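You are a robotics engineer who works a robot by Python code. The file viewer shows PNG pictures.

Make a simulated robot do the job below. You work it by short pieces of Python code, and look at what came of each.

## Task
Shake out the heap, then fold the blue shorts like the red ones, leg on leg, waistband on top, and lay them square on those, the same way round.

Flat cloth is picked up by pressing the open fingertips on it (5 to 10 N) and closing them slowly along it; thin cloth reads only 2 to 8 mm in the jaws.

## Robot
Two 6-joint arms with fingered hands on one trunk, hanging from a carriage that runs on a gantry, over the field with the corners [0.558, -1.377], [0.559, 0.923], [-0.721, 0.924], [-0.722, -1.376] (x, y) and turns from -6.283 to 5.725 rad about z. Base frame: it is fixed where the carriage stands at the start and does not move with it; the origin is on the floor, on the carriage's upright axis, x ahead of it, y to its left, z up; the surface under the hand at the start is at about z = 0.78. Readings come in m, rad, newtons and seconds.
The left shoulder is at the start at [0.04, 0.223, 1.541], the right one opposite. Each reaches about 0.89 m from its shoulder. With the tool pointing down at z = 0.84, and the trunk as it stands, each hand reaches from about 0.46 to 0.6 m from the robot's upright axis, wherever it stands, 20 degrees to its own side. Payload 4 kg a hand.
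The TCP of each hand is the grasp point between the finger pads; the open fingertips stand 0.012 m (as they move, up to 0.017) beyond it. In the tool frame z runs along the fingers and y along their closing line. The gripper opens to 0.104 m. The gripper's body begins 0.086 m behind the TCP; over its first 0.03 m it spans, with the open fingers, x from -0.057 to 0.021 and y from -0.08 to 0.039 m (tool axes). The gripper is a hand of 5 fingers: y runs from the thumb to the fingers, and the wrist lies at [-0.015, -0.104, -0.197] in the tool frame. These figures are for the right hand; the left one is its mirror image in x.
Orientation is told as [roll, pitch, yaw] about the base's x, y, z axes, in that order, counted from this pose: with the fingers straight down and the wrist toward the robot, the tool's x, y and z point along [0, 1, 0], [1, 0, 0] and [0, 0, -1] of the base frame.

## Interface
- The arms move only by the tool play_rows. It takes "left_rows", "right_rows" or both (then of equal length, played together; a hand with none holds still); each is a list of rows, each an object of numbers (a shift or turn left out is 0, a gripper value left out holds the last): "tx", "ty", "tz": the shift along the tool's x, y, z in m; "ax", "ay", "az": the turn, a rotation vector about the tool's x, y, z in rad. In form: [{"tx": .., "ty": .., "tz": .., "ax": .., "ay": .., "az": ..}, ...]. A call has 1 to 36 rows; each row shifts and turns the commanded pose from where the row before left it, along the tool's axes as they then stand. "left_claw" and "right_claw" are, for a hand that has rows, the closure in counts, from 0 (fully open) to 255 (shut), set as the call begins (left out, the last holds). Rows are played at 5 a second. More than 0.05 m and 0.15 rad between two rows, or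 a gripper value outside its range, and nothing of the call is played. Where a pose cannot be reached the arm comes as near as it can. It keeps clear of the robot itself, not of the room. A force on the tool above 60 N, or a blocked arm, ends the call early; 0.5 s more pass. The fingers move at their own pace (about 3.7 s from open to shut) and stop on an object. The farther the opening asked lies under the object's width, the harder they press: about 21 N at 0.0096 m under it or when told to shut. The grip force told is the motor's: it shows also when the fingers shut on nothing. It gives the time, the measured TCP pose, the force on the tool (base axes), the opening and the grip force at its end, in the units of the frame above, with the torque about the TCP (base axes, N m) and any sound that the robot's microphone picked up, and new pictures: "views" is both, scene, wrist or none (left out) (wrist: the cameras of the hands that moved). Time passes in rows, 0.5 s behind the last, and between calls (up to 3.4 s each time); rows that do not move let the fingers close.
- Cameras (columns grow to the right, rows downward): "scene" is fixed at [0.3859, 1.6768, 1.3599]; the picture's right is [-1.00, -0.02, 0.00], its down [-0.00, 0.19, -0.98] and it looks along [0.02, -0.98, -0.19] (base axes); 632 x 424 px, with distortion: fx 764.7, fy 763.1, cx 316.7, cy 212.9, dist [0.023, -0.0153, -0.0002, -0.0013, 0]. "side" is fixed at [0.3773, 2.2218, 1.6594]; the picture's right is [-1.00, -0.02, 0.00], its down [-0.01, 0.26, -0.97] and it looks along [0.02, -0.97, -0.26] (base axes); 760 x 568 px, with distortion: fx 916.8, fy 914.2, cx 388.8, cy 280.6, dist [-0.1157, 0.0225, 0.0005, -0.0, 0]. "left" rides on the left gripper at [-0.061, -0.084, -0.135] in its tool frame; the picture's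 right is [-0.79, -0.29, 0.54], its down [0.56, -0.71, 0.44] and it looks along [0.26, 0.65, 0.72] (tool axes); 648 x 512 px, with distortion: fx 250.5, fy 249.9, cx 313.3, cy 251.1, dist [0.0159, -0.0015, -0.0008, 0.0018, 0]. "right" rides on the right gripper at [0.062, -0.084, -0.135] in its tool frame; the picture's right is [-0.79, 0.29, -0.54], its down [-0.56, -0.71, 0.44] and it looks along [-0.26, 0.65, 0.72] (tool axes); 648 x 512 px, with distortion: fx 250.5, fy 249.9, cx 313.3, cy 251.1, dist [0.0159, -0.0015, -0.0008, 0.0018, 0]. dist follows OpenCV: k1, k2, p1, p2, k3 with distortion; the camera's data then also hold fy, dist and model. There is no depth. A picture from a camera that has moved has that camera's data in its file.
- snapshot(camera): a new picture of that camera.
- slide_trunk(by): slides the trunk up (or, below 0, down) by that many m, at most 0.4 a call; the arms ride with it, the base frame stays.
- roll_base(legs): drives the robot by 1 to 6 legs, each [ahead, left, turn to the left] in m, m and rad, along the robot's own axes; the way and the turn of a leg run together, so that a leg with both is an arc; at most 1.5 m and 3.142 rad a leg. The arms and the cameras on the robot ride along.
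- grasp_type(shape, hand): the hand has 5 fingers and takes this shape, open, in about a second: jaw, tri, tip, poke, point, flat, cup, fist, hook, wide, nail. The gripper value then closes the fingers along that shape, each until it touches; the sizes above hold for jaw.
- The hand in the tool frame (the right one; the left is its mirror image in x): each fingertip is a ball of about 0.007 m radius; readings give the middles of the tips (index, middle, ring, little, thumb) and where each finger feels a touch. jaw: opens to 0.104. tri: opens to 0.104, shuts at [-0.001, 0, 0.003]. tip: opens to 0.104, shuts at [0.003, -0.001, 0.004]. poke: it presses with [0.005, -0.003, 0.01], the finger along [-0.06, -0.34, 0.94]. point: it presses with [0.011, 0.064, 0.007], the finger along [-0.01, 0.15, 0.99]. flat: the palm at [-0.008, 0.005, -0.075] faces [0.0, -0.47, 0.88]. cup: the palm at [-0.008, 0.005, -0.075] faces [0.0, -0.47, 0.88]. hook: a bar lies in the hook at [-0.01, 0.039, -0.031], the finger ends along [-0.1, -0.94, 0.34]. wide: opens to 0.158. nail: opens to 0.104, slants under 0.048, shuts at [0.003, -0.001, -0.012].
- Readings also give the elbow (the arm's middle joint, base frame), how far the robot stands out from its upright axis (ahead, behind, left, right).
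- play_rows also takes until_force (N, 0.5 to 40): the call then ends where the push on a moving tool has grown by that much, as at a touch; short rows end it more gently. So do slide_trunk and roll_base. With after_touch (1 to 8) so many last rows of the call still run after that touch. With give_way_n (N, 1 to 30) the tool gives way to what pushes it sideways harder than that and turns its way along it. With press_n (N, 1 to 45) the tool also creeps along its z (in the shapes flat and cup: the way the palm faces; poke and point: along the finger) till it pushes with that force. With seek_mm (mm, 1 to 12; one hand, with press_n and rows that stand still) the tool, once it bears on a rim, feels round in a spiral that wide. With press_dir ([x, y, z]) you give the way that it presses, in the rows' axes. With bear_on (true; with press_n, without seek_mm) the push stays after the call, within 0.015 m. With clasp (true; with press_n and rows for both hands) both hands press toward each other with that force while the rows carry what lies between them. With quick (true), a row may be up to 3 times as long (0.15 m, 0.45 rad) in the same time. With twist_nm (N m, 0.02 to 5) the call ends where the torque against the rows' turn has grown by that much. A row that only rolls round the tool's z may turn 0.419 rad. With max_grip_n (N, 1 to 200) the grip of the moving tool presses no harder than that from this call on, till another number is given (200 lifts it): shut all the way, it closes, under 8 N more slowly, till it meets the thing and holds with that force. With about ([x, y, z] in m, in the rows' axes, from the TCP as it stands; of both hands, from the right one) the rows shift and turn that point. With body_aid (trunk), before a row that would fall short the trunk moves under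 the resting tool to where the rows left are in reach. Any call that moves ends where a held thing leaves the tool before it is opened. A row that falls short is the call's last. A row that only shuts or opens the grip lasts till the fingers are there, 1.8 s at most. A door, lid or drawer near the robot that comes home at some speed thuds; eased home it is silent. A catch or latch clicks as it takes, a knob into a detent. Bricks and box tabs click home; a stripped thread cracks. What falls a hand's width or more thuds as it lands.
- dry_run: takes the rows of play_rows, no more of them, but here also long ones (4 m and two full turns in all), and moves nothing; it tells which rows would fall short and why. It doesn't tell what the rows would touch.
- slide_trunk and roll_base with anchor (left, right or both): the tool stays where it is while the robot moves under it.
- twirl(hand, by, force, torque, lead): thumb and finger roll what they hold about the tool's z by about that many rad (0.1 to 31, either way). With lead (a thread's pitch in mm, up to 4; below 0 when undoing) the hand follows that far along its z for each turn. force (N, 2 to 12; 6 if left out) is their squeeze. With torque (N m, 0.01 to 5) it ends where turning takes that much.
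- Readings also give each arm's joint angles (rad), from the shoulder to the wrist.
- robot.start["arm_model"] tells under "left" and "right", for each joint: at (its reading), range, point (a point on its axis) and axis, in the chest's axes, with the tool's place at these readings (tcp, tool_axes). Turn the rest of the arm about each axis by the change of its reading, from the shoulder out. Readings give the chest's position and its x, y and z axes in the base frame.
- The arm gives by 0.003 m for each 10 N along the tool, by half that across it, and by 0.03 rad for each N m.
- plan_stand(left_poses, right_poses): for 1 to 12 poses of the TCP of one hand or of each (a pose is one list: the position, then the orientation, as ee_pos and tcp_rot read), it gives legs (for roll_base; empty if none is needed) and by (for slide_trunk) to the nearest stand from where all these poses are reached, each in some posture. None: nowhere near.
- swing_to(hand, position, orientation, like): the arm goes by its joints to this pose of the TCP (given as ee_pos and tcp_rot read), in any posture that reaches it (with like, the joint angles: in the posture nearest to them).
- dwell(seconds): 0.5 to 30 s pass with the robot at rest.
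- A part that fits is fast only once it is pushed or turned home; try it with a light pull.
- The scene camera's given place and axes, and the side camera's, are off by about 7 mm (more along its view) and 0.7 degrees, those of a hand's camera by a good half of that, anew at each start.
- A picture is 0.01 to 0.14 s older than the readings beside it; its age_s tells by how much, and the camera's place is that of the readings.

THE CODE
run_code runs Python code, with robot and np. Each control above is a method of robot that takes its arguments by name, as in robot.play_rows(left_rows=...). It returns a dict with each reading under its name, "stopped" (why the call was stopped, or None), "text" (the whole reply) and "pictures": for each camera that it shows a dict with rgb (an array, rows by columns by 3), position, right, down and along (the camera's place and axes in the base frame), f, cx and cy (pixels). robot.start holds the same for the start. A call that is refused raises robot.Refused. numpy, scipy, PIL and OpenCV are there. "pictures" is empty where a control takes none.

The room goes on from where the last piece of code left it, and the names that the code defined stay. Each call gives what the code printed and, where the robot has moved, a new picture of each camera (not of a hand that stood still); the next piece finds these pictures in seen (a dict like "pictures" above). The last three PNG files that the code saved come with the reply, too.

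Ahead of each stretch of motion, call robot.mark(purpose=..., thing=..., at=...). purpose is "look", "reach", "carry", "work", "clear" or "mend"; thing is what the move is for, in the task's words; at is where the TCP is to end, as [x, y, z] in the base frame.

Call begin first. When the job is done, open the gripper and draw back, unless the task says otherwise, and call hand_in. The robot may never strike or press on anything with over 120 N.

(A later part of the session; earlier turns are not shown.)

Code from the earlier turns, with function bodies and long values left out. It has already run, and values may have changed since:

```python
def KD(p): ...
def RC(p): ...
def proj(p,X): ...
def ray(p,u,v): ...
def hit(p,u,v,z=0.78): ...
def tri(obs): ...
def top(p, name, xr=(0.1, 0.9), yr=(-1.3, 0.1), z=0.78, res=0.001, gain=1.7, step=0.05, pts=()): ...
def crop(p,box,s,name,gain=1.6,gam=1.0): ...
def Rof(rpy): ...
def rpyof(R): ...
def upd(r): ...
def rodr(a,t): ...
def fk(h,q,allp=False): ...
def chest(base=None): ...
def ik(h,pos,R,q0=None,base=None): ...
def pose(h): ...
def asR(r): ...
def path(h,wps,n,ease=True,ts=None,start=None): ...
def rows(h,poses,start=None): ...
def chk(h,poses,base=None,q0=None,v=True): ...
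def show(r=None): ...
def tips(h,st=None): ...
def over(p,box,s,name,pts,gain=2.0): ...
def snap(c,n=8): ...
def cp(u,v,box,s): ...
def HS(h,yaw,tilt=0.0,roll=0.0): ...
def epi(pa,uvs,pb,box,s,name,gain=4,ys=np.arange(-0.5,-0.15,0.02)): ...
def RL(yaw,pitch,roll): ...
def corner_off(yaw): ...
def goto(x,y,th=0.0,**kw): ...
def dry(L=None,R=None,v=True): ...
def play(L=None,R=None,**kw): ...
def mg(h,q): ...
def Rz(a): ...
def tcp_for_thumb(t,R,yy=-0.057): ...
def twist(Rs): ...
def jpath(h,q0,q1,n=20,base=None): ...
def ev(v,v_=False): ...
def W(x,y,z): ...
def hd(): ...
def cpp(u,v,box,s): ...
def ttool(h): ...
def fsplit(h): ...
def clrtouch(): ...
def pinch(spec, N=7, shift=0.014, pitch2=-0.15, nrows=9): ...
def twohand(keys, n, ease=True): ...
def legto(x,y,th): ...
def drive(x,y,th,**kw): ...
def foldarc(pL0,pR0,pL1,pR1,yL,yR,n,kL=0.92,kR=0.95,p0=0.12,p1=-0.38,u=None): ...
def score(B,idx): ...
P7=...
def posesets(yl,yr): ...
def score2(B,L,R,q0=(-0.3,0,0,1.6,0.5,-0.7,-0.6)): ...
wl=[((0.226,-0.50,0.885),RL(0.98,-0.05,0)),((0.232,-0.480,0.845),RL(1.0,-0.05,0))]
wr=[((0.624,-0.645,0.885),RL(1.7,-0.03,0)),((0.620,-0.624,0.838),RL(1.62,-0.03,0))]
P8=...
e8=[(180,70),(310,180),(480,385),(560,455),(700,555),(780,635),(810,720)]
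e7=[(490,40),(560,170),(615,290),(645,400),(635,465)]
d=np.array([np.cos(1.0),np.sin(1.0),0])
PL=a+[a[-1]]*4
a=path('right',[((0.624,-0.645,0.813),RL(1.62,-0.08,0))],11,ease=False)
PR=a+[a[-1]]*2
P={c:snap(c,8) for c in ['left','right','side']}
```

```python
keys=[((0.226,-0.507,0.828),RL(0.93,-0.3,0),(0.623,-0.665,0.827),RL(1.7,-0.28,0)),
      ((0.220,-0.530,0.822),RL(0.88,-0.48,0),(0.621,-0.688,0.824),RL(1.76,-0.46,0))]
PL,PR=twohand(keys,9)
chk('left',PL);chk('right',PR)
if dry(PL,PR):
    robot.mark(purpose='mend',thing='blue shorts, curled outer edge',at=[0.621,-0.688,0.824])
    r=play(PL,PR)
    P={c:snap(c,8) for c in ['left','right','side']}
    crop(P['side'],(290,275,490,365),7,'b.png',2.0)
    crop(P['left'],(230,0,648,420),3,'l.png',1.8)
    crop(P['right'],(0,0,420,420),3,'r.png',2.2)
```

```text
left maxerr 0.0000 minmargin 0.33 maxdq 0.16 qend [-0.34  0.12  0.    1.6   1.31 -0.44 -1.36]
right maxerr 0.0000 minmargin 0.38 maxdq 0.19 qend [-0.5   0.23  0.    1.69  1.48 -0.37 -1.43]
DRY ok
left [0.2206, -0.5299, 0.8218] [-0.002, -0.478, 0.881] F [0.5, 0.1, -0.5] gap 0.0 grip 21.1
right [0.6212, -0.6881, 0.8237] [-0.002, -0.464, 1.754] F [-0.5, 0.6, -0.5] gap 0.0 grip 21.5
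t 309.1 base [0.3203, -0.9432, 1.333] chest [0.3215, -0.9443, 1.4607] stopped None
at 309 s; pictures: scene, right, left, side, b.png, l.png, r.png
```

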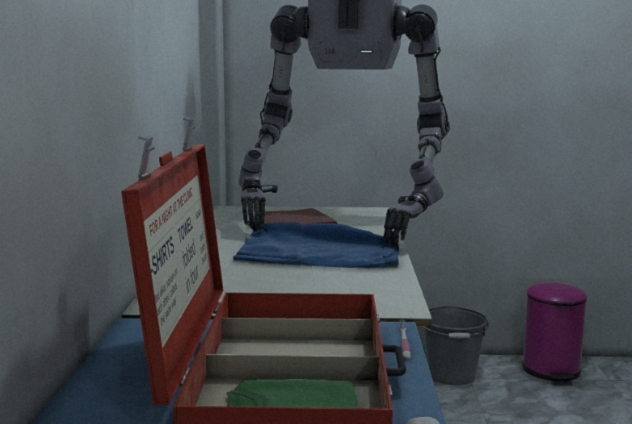

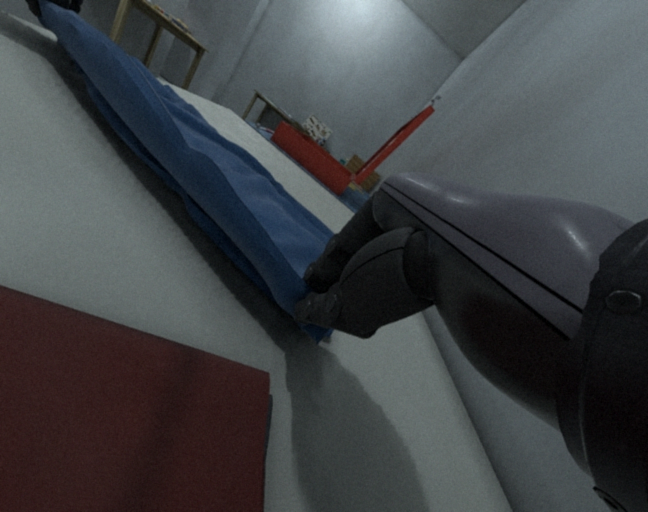

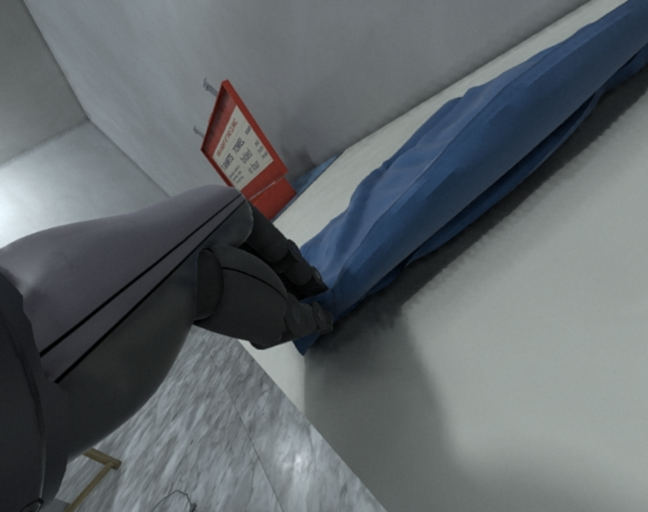

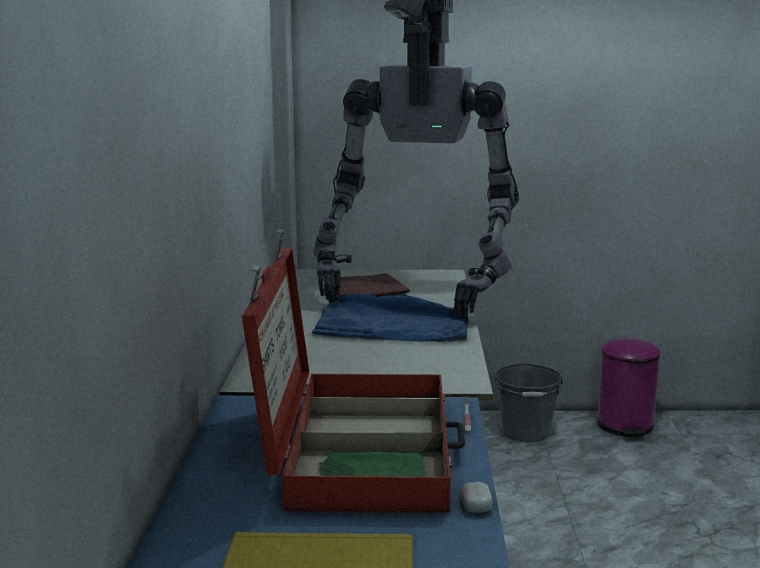

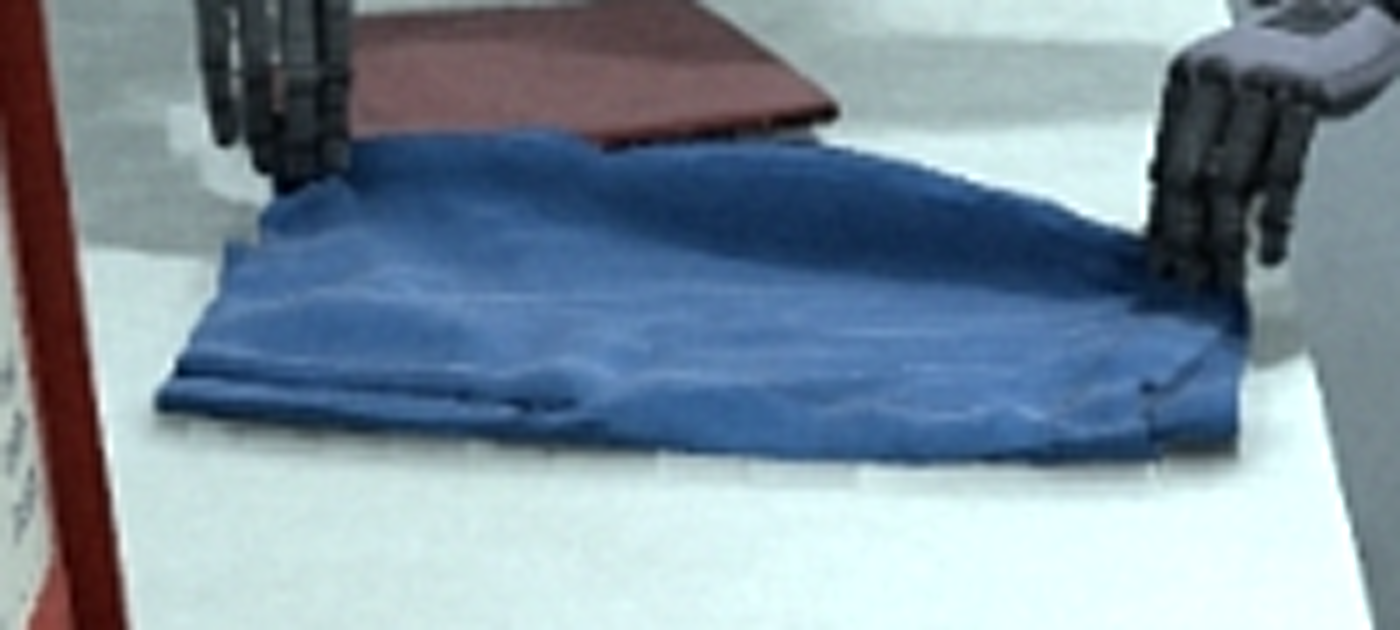

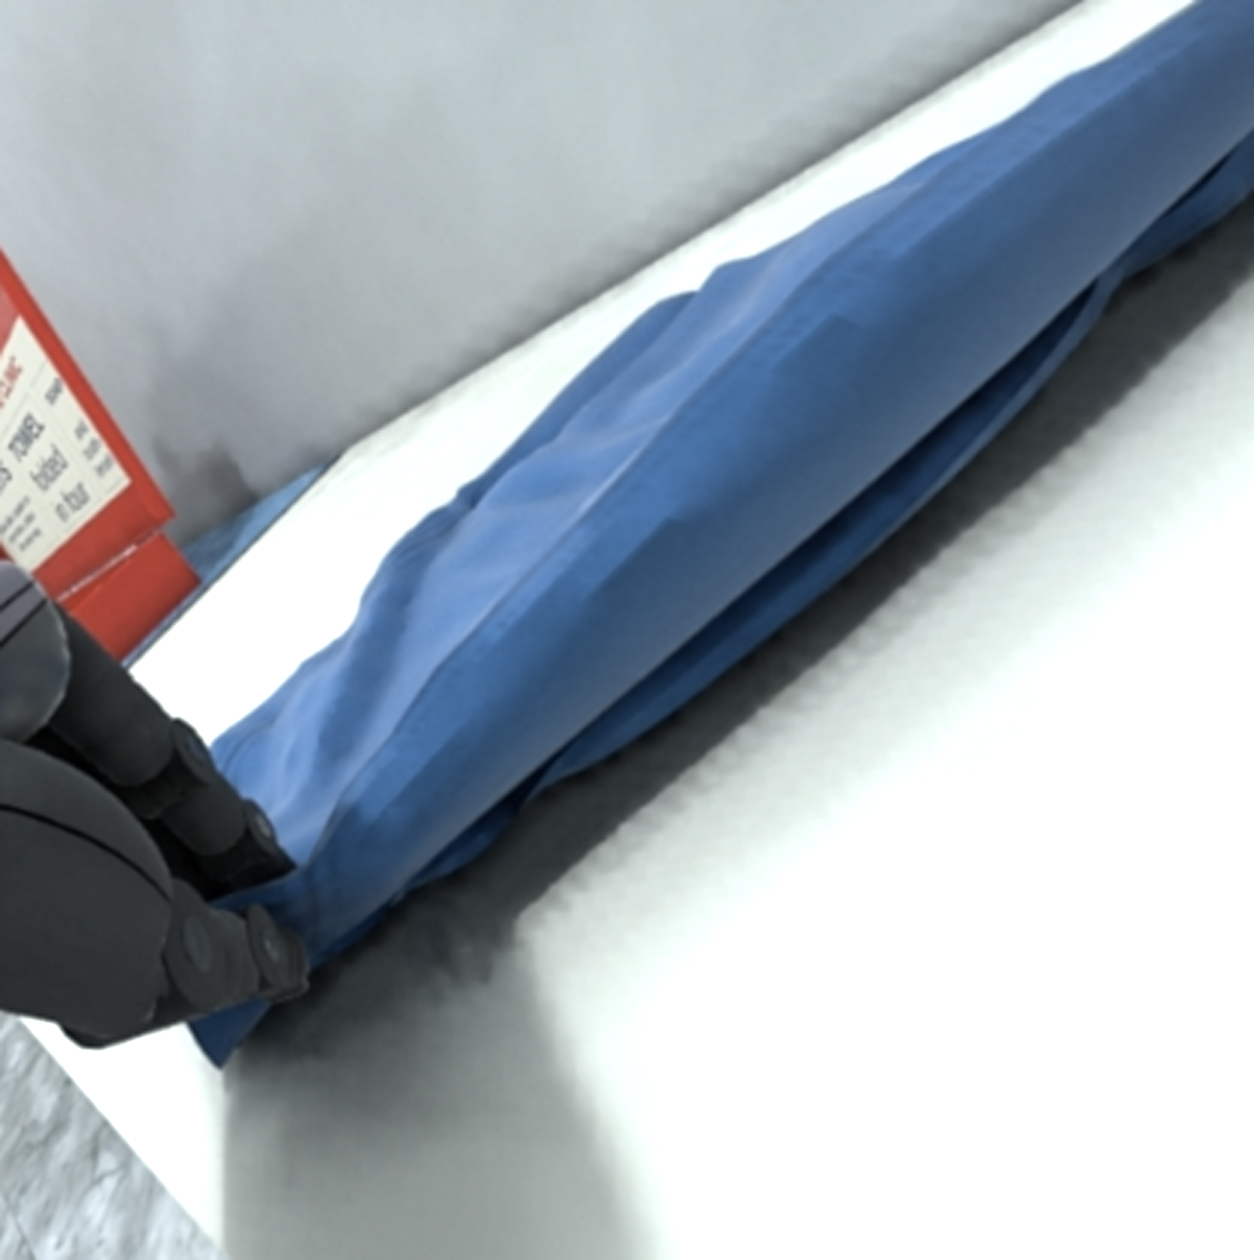

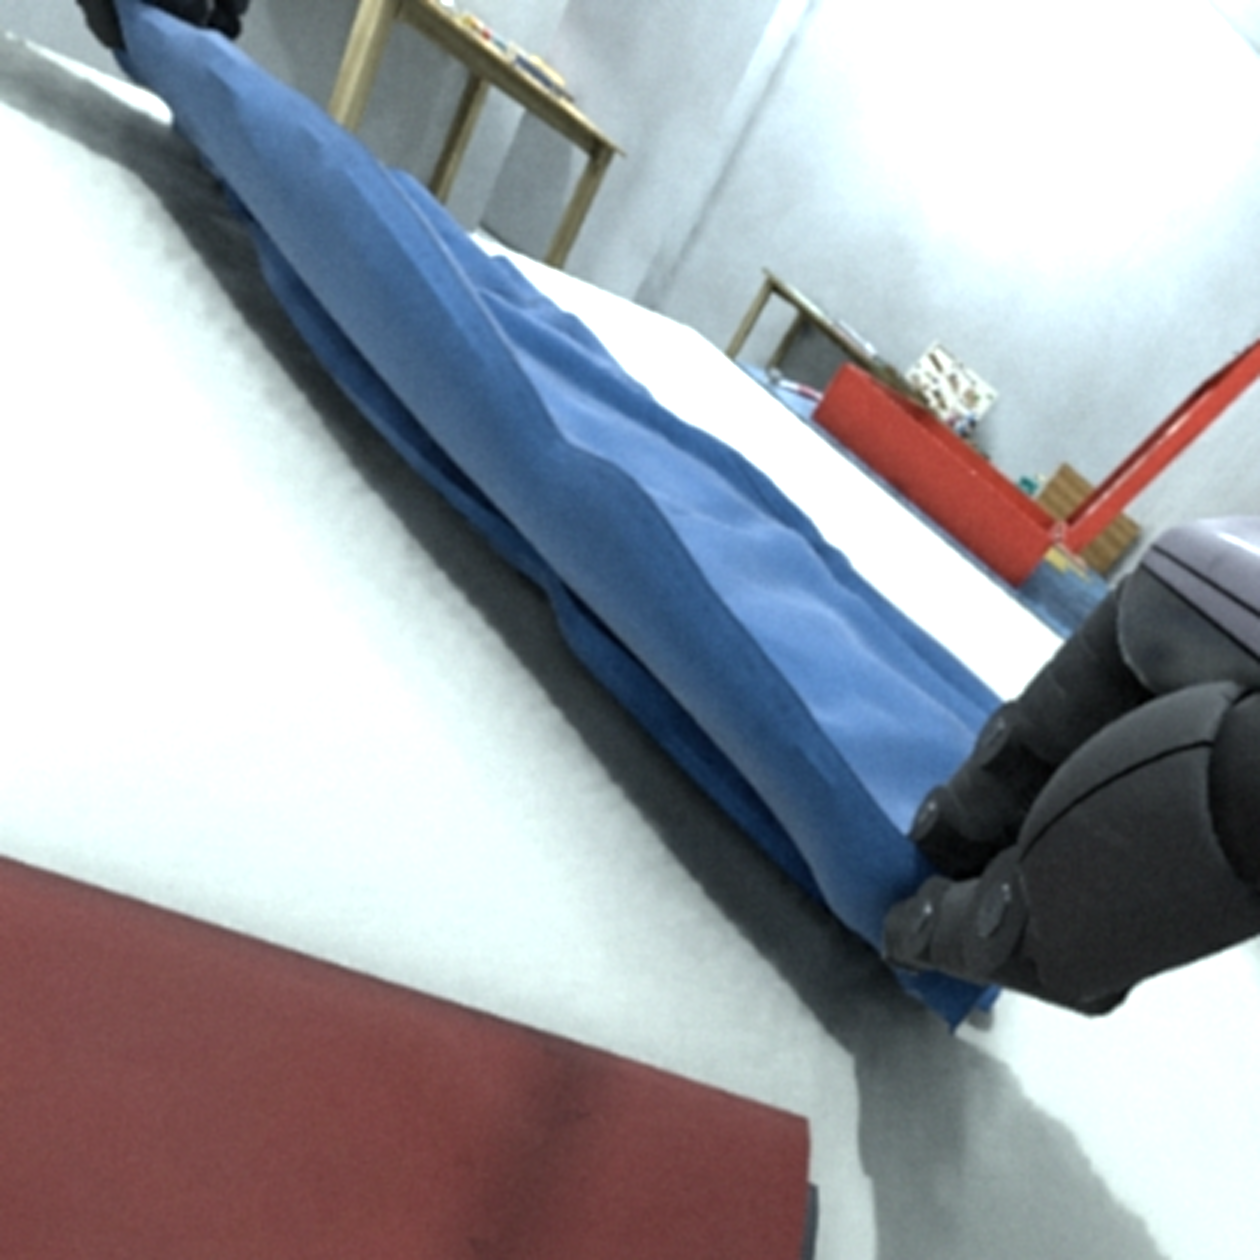

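```python
keys=[((0.224,-0.480,0.893),RL(0.88,-0.52,0),(0.624,-0.612,0.95),RL(1.8,-0.52,0)),
      ((0.228,-0.395,0.933),RL(0.92,-0.52,0),(0.632,-0.475,1.035),RL(1.86,-0.54,0)),
      ((0.230,-0.325,0.928),RL(0.98,-0.5,0),(0.635,-0.368,1.047),RL(1.92,-0.52,0))]
PL,PR=twohand(keys,17)
print([round(float(np.linalg.norm(a[0]-b[0])),3) for a,b in zip(PL,PR)])
chk('left',PL);chk('right',PR)
if dry(PL,PR):
    robot.mark(purpose='mend',thing='blue shorts, fold leg on leg',at=[0.635,-0.368,1.047])
    r=play(PL,PR)
    P={c:snap(c,8) for c in ['left','right','side']}
    crop(P['side'],(280,235,500,365),6,'b.png',2.2)
    crop(P['left'],(230,92,648,512),3,'l.png',1.8)
    crop(P['right'],(0,92,420,512),3,'r.png',2.2)
```

```text
[0.43, 0.429, 0.428, 0.427, 0.426, 0.425, 0.425, 0.424, 0.424, 0.424, 0.424, 0.424, 0.424, 0.424, 0.424, 0.424, 0.424]
left maxerr 0.0000 minmargin 0.50 maxdq 0.07 qend [ 0.1   0.1   0.    1.46  0.78 -0.55 -0.76]
right maxerr 0.0000 minmargin 0.44 maxdq 0.12 qend [ 0.3   0.04  0.    1.58  0.74 -0.91 -0.73]
DRY ok
left [0.2301, -0.3257, 0.929] [0.005, -0.503, 0.976] F [0.1, -0.1, -0.7] gap 0.0 grip 20.6
right [0.6333, -0.3677, 1.0458] [0.005, -0.522, 1.92] F [0.0, -0.1, -1.2] gap 0.0 grip 21.1
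t 313.3 base [0.3202, -0.9433, 1.333] chest [0.3213, -0.9445, 1.4606] stopped None
at 314 s; pictures: scene, right, left, side, b.png, l.png, r.png
```

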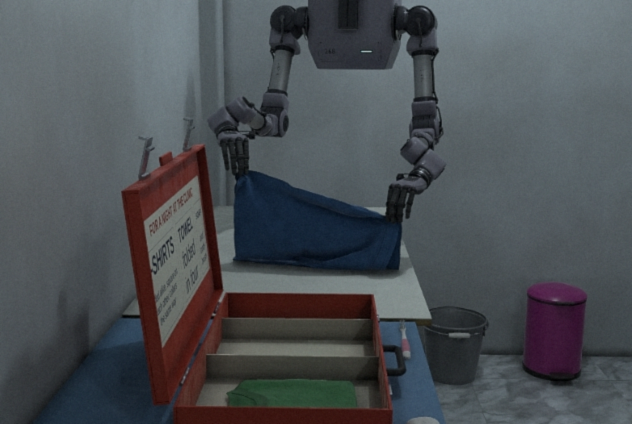

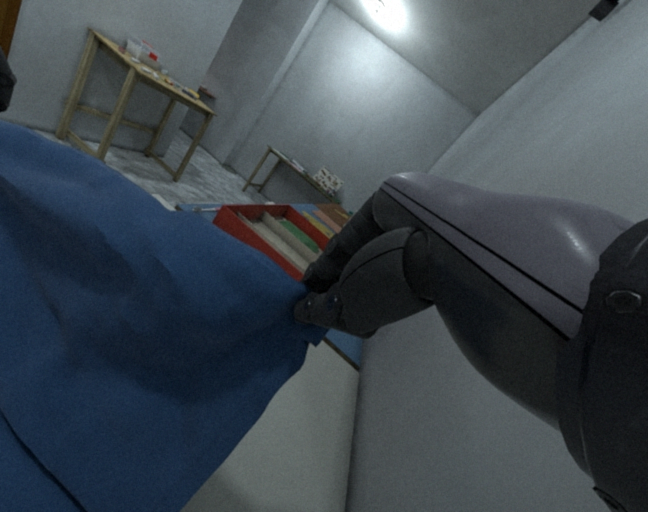

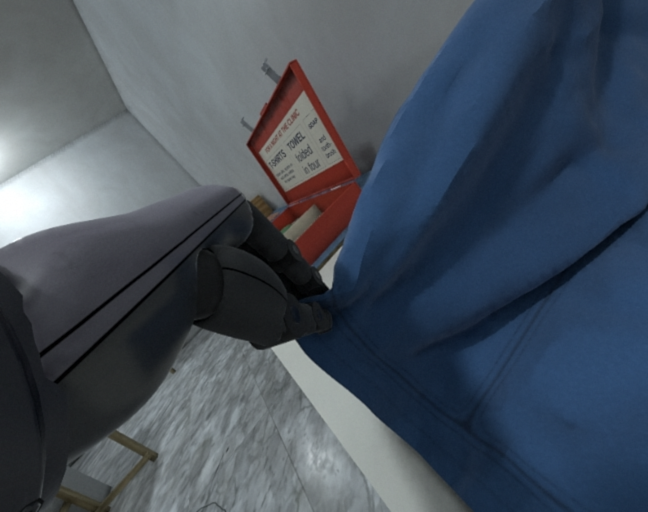

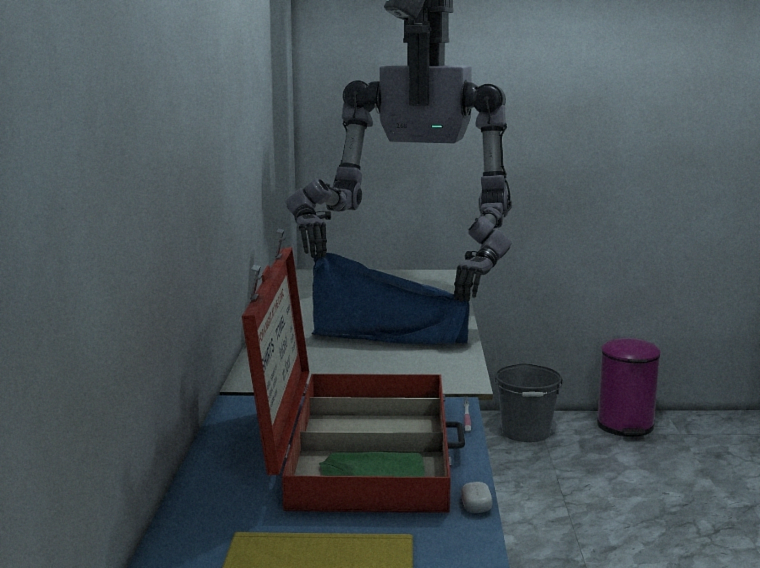

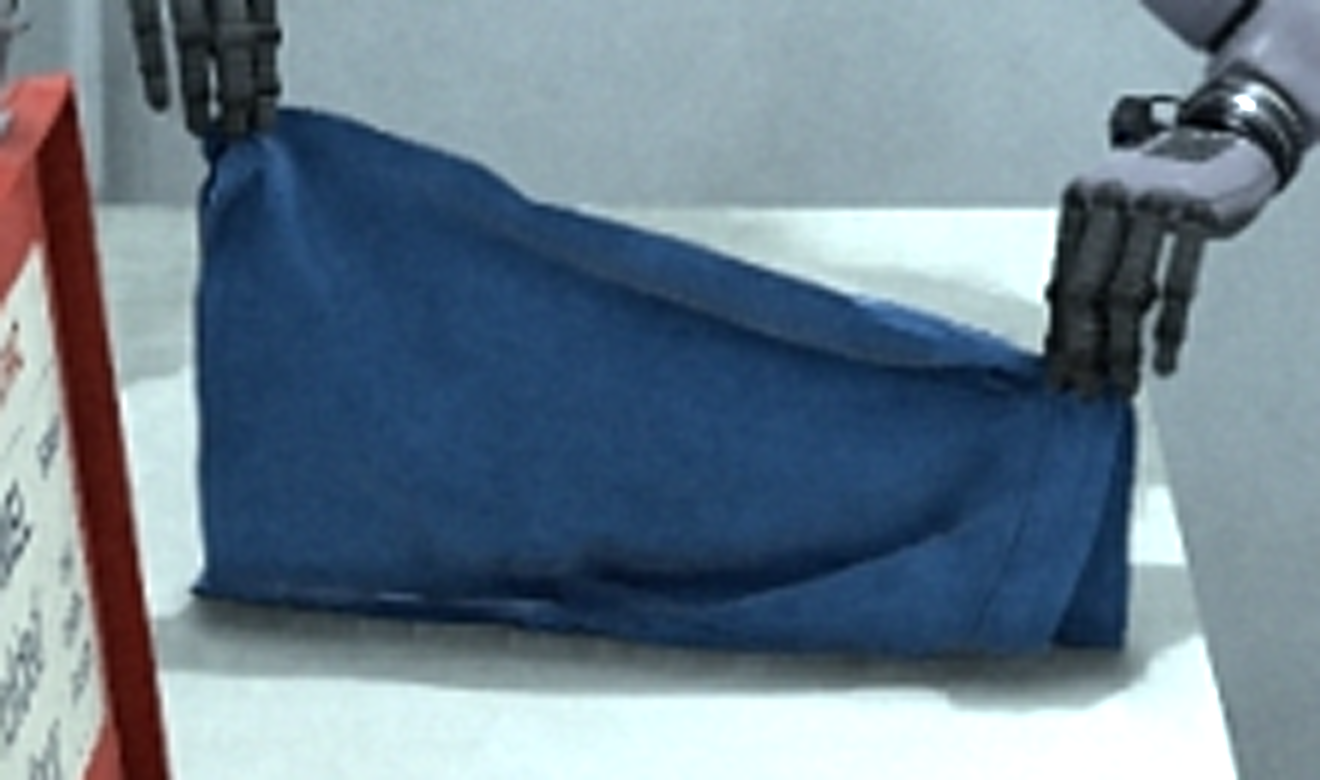

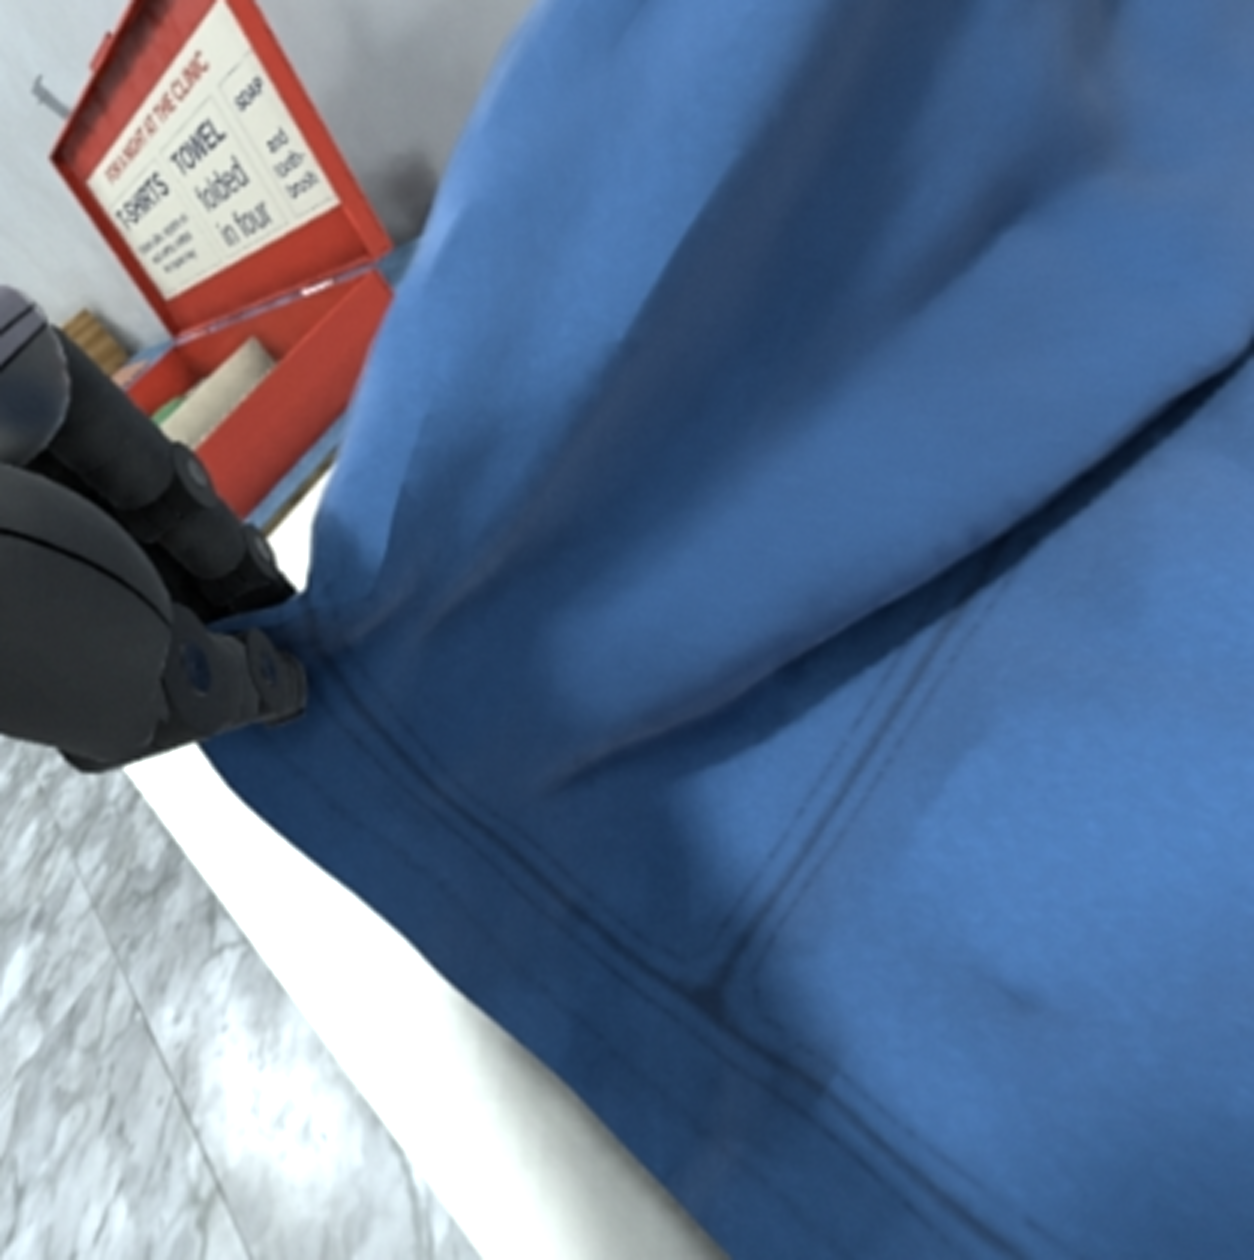

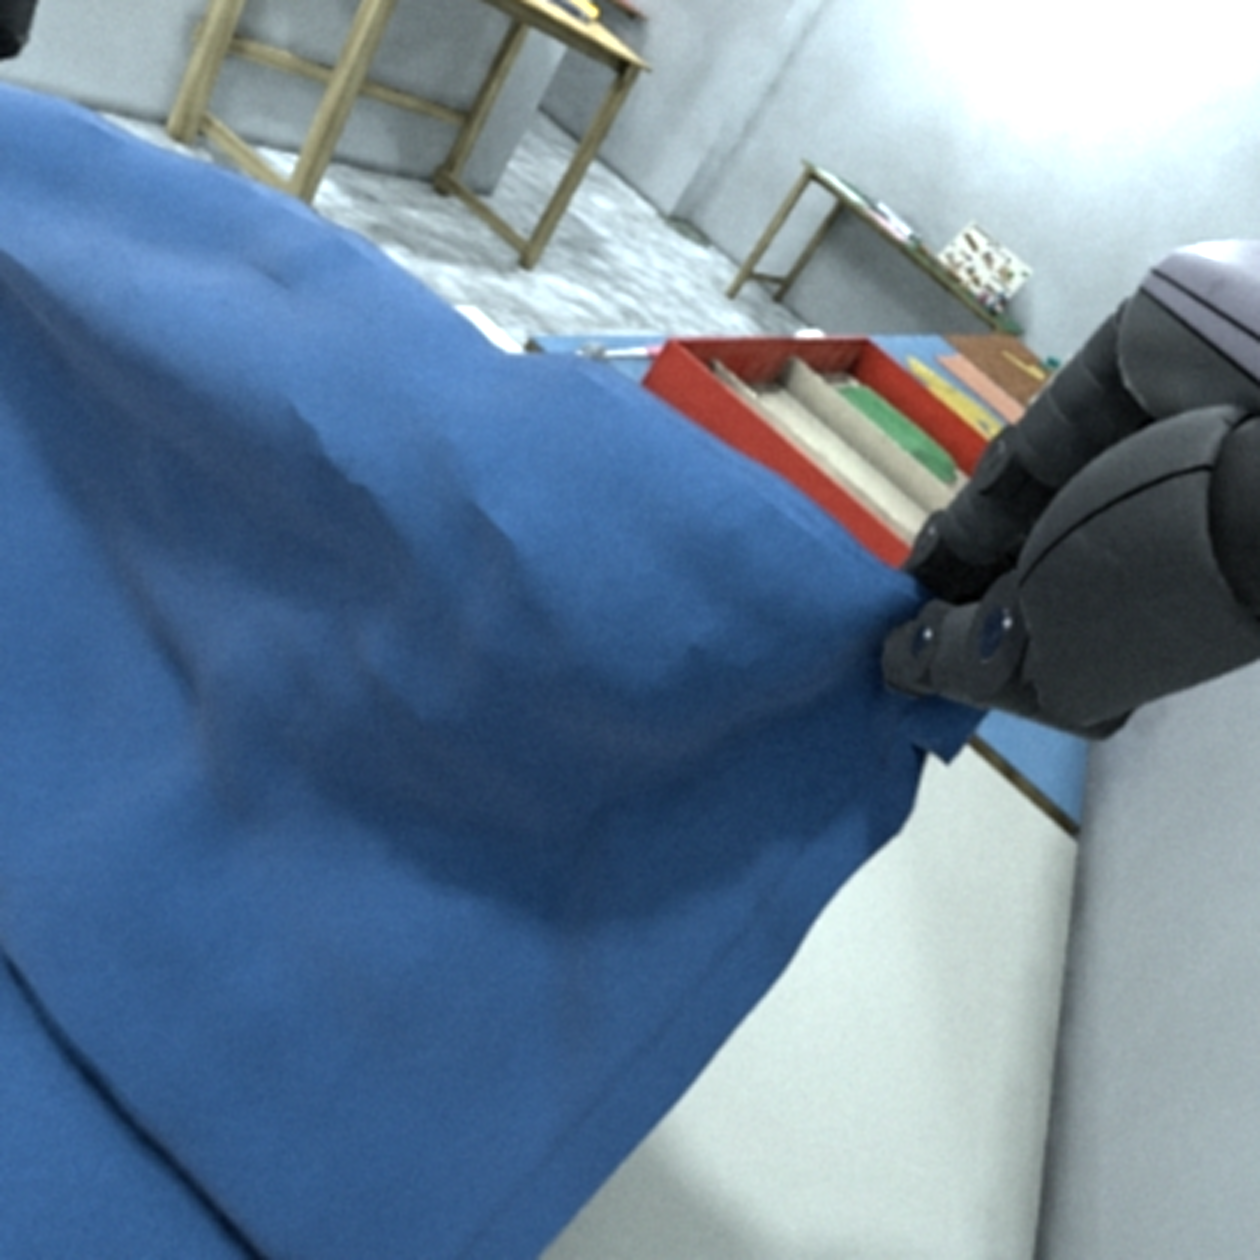

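```python
print(hit(P['left'],*cpp(710,995,(230,92),3),0.79))
keys=[((0.229,-0.335,0.888),RL(0.96,-0.52,0),(0.633,-0.425,0.975),RL(1.88,-0.54,0)),
      ((0.227,-0.395,0.845),RL(0.92,-0.55,0),(0.628,-0.53,0.885),RL(1.82,-0.55,0)),
      ((0.225,-0.460,0.822),RL(0.88,-0.55,0),(0.624,-0.620,0.826),RL(1.78,-0.52,0))]
PL,PR=twohand(keys,15)
print([round(float(np.linalg.norm(a[0]-b[0])),3) for a,b in zip(PL,PR)])
chk('left',PL);chk('right',PR)
if dry(PL,PR):
    robot.mark(purpose='work',thing='blue shorts, fold leg on leg',at=[0.624,-0.63,0.824])
    r=play(PL,PR)
    P={c:snap(c,8) for c in ['left','right','side']}
    crop(P['side'],(290,275,490,365),7,'b.png',2.0)
    crop(P['left'],(230,0,648,420),3,'l.png',1.8)
    crop(P['right'],(0,0,420,420),3,'r.png',2.2)
```

```text
[ 0.244 -0.36   0.79 ]
[0.422, 0.421, 0.421, 0.422, 0.422, 0.423, 0.424, 0.424, 0.425, 0.426, 0.427, 0.428, 0.429, 0.429, 0.43]
left maxerr 0.0000 minmargin 0.50 maxdq 0.09 qend [-0.15  0.17  0.    1.39  1.55 -0.46 -1.55]
right maxerr 0.0000 minmargin 0.44 maxdq 0.09 qend [-0.33  0.2   0.    1.56  1.52 -0.42 -1.48]
DRY ok
left [0.2246, -0.46, 0.8213] [0.002, -0.552, 0.883] F [0.8, -0.2, -0.3] gap 0.0 grip 21.1
right [0.6259, -0.6201, 0.8269] [-0.005, -0.517, 1.787] F [-0.4, 0.2, -0.6] gap 0.0 grip 20.8
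t 317.6 base [0.3203, -0.9432, 1.333] chest [0.3213, -0.9443, 1.4607] stopped None
at 318 s; pictures: scene, right, left, side, b.png, l.png, r.png
```

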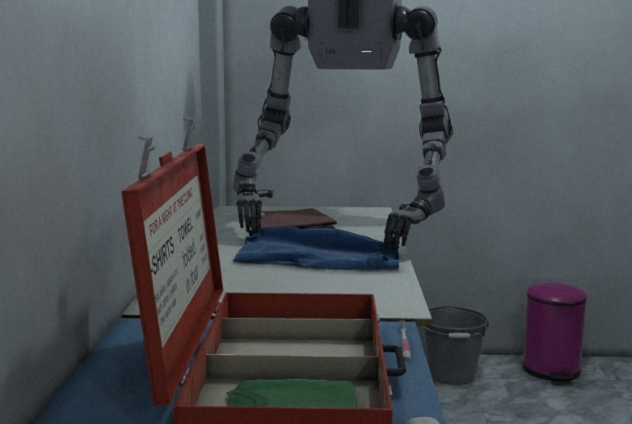

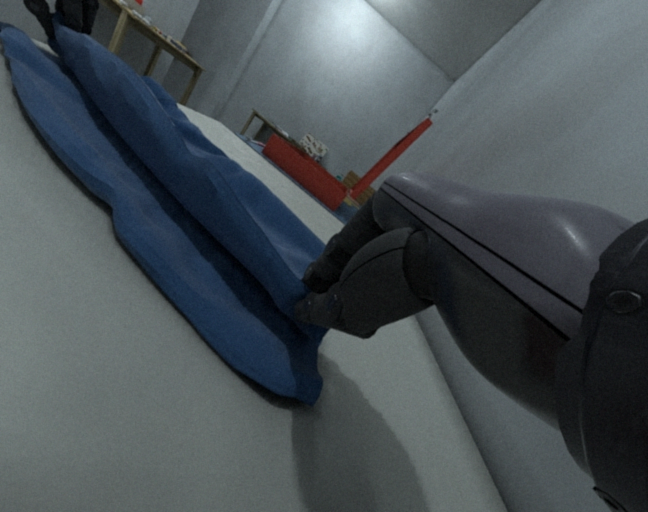

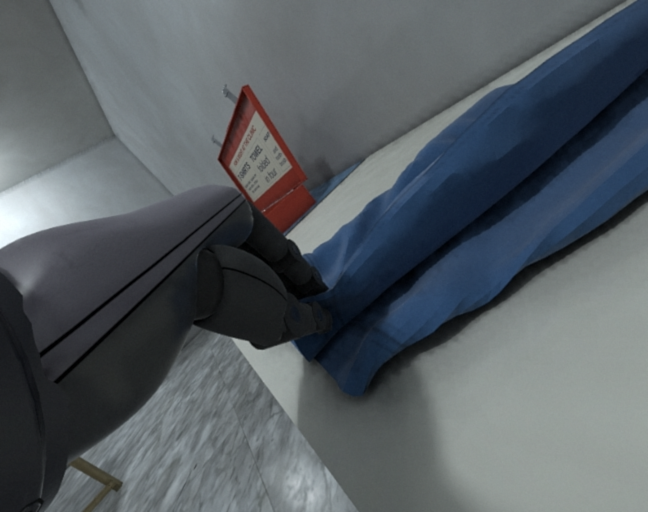

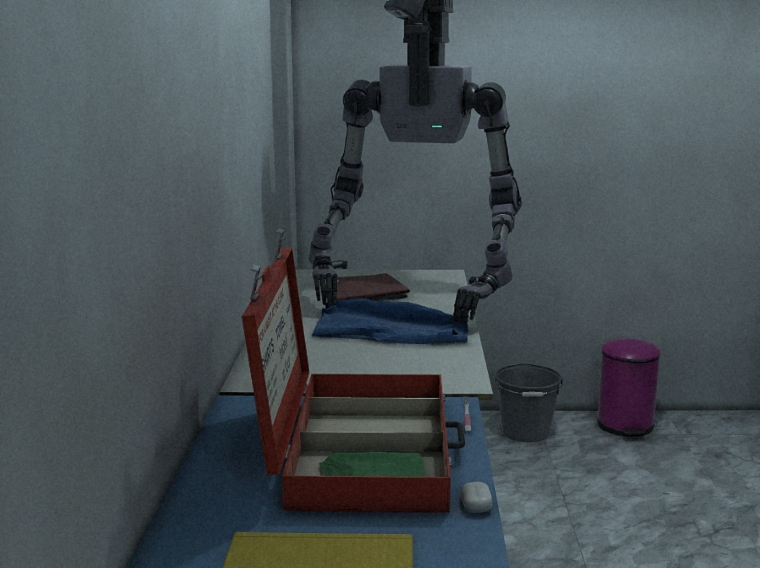

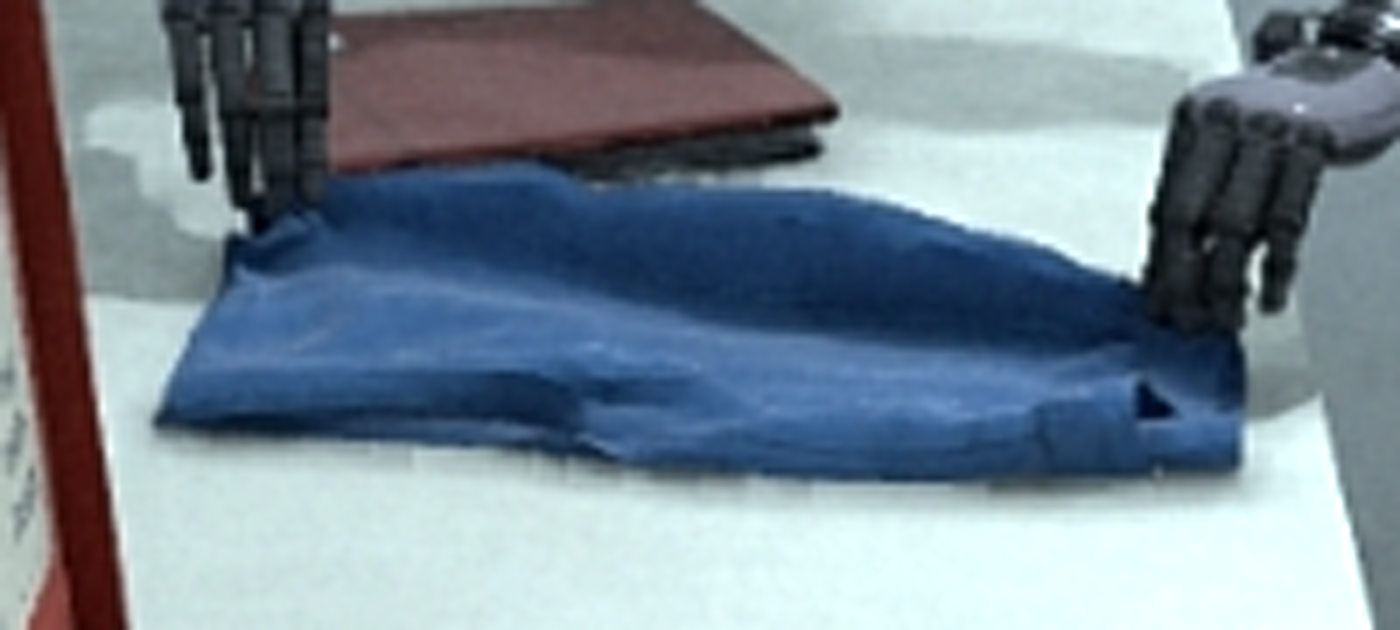

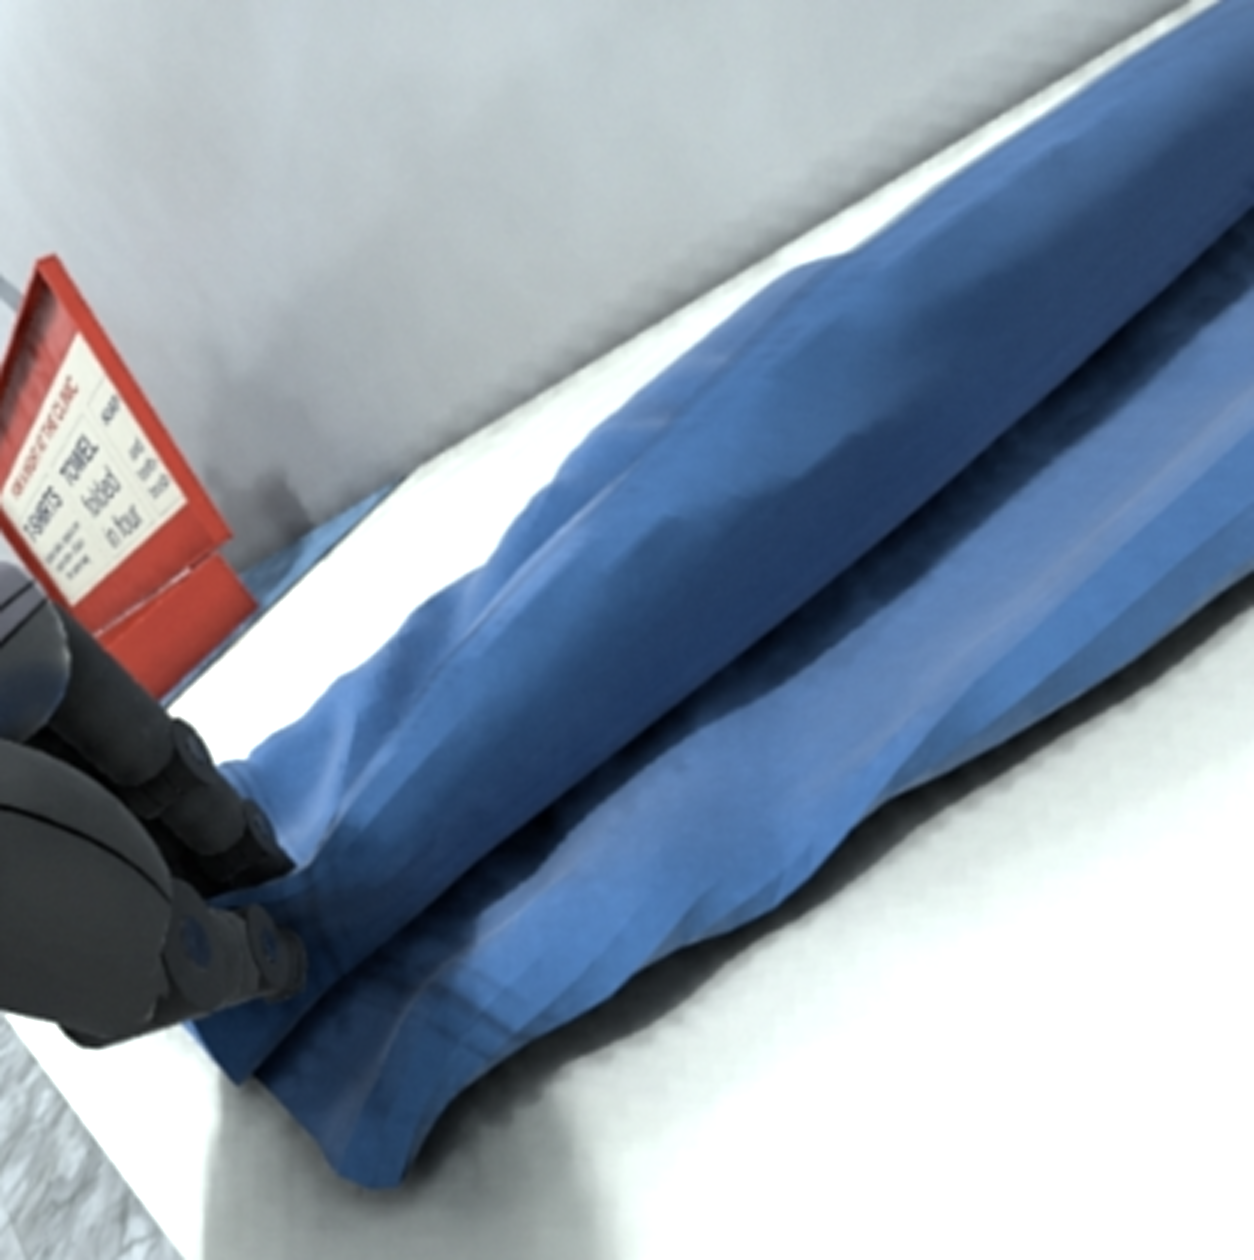

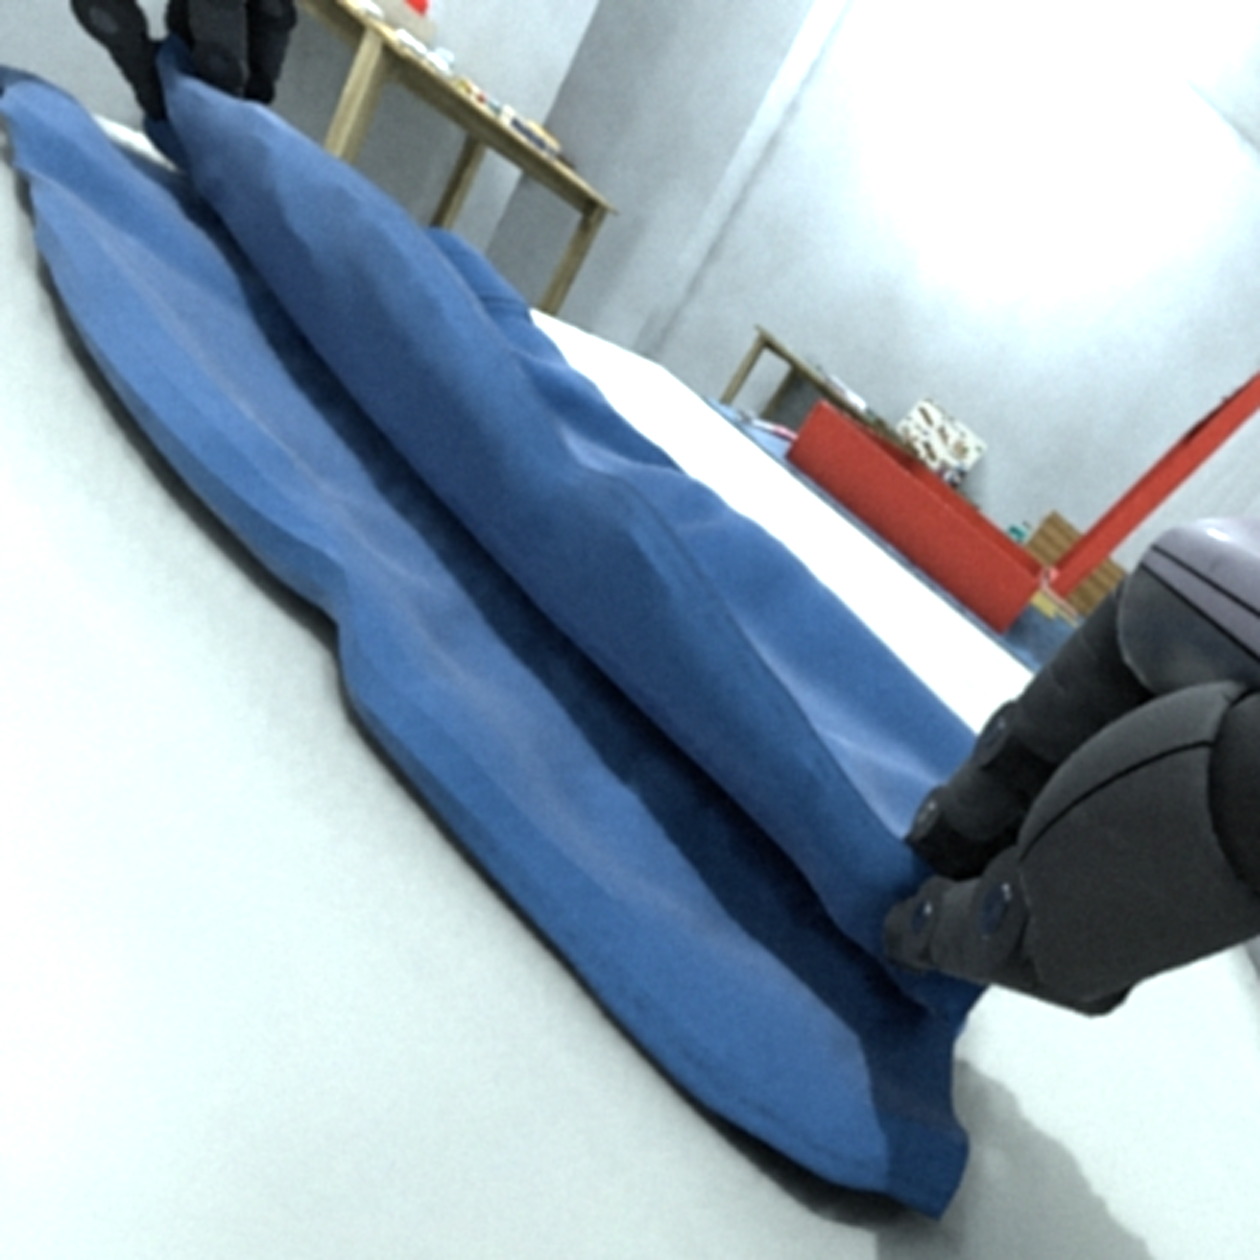

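```python
keys=[((0.224,-0.474,0.812),RL(0.88,-0.78,0),(0.624,-0.635,0.814),RL(1.78,-0.7,0))]
PL,PR=twohand(keys,7)
chk('left',PL);chk('right',PR)
if dry(PL,PR):
    r=play(PL,PR)
    P={c:snap(c,8) for c in ['left','right','side']}
    crop(P['side'],(290,275,490,365),7,'b.png',2.0)
    crop(P['left'],(230,0,648,420),3,'l.png',1.8)
    crop(P['right'],(0,0,420,420),3,'r.png',2.2)
```

```text
left maxerr 0.0000 minmargin 0.44 maxdq 0.18 qend [-0.08  0.24  0.    1.01  2.42 -0.73 -2.37]
right maxerr 0.0000 minmargin 0.48 maxdq 0.18 qend [-0.28  0.29  0.    1.27  2.38 -0.61 -2.27]
DRY ok
left [0.2238, -0.4738, 0.8124] [-0.002, -0.773, 0.878] F [0.3, 0.1, -0.1] gap 0.0 grip 21.2
right [0.624, -0.6349, 0.8145] [0.009, -0.696, 1.77] F [-0.3, 0.2, -0.6] gap 0.0 grip 21.1
t 319.8 base [0.3203, -0.9432, 1.333] chest [0.3213, -0.9444, 1.4607] stopped None
at 320 s; pictures: scene, right, left, side, b.png, l.png, r.png
```

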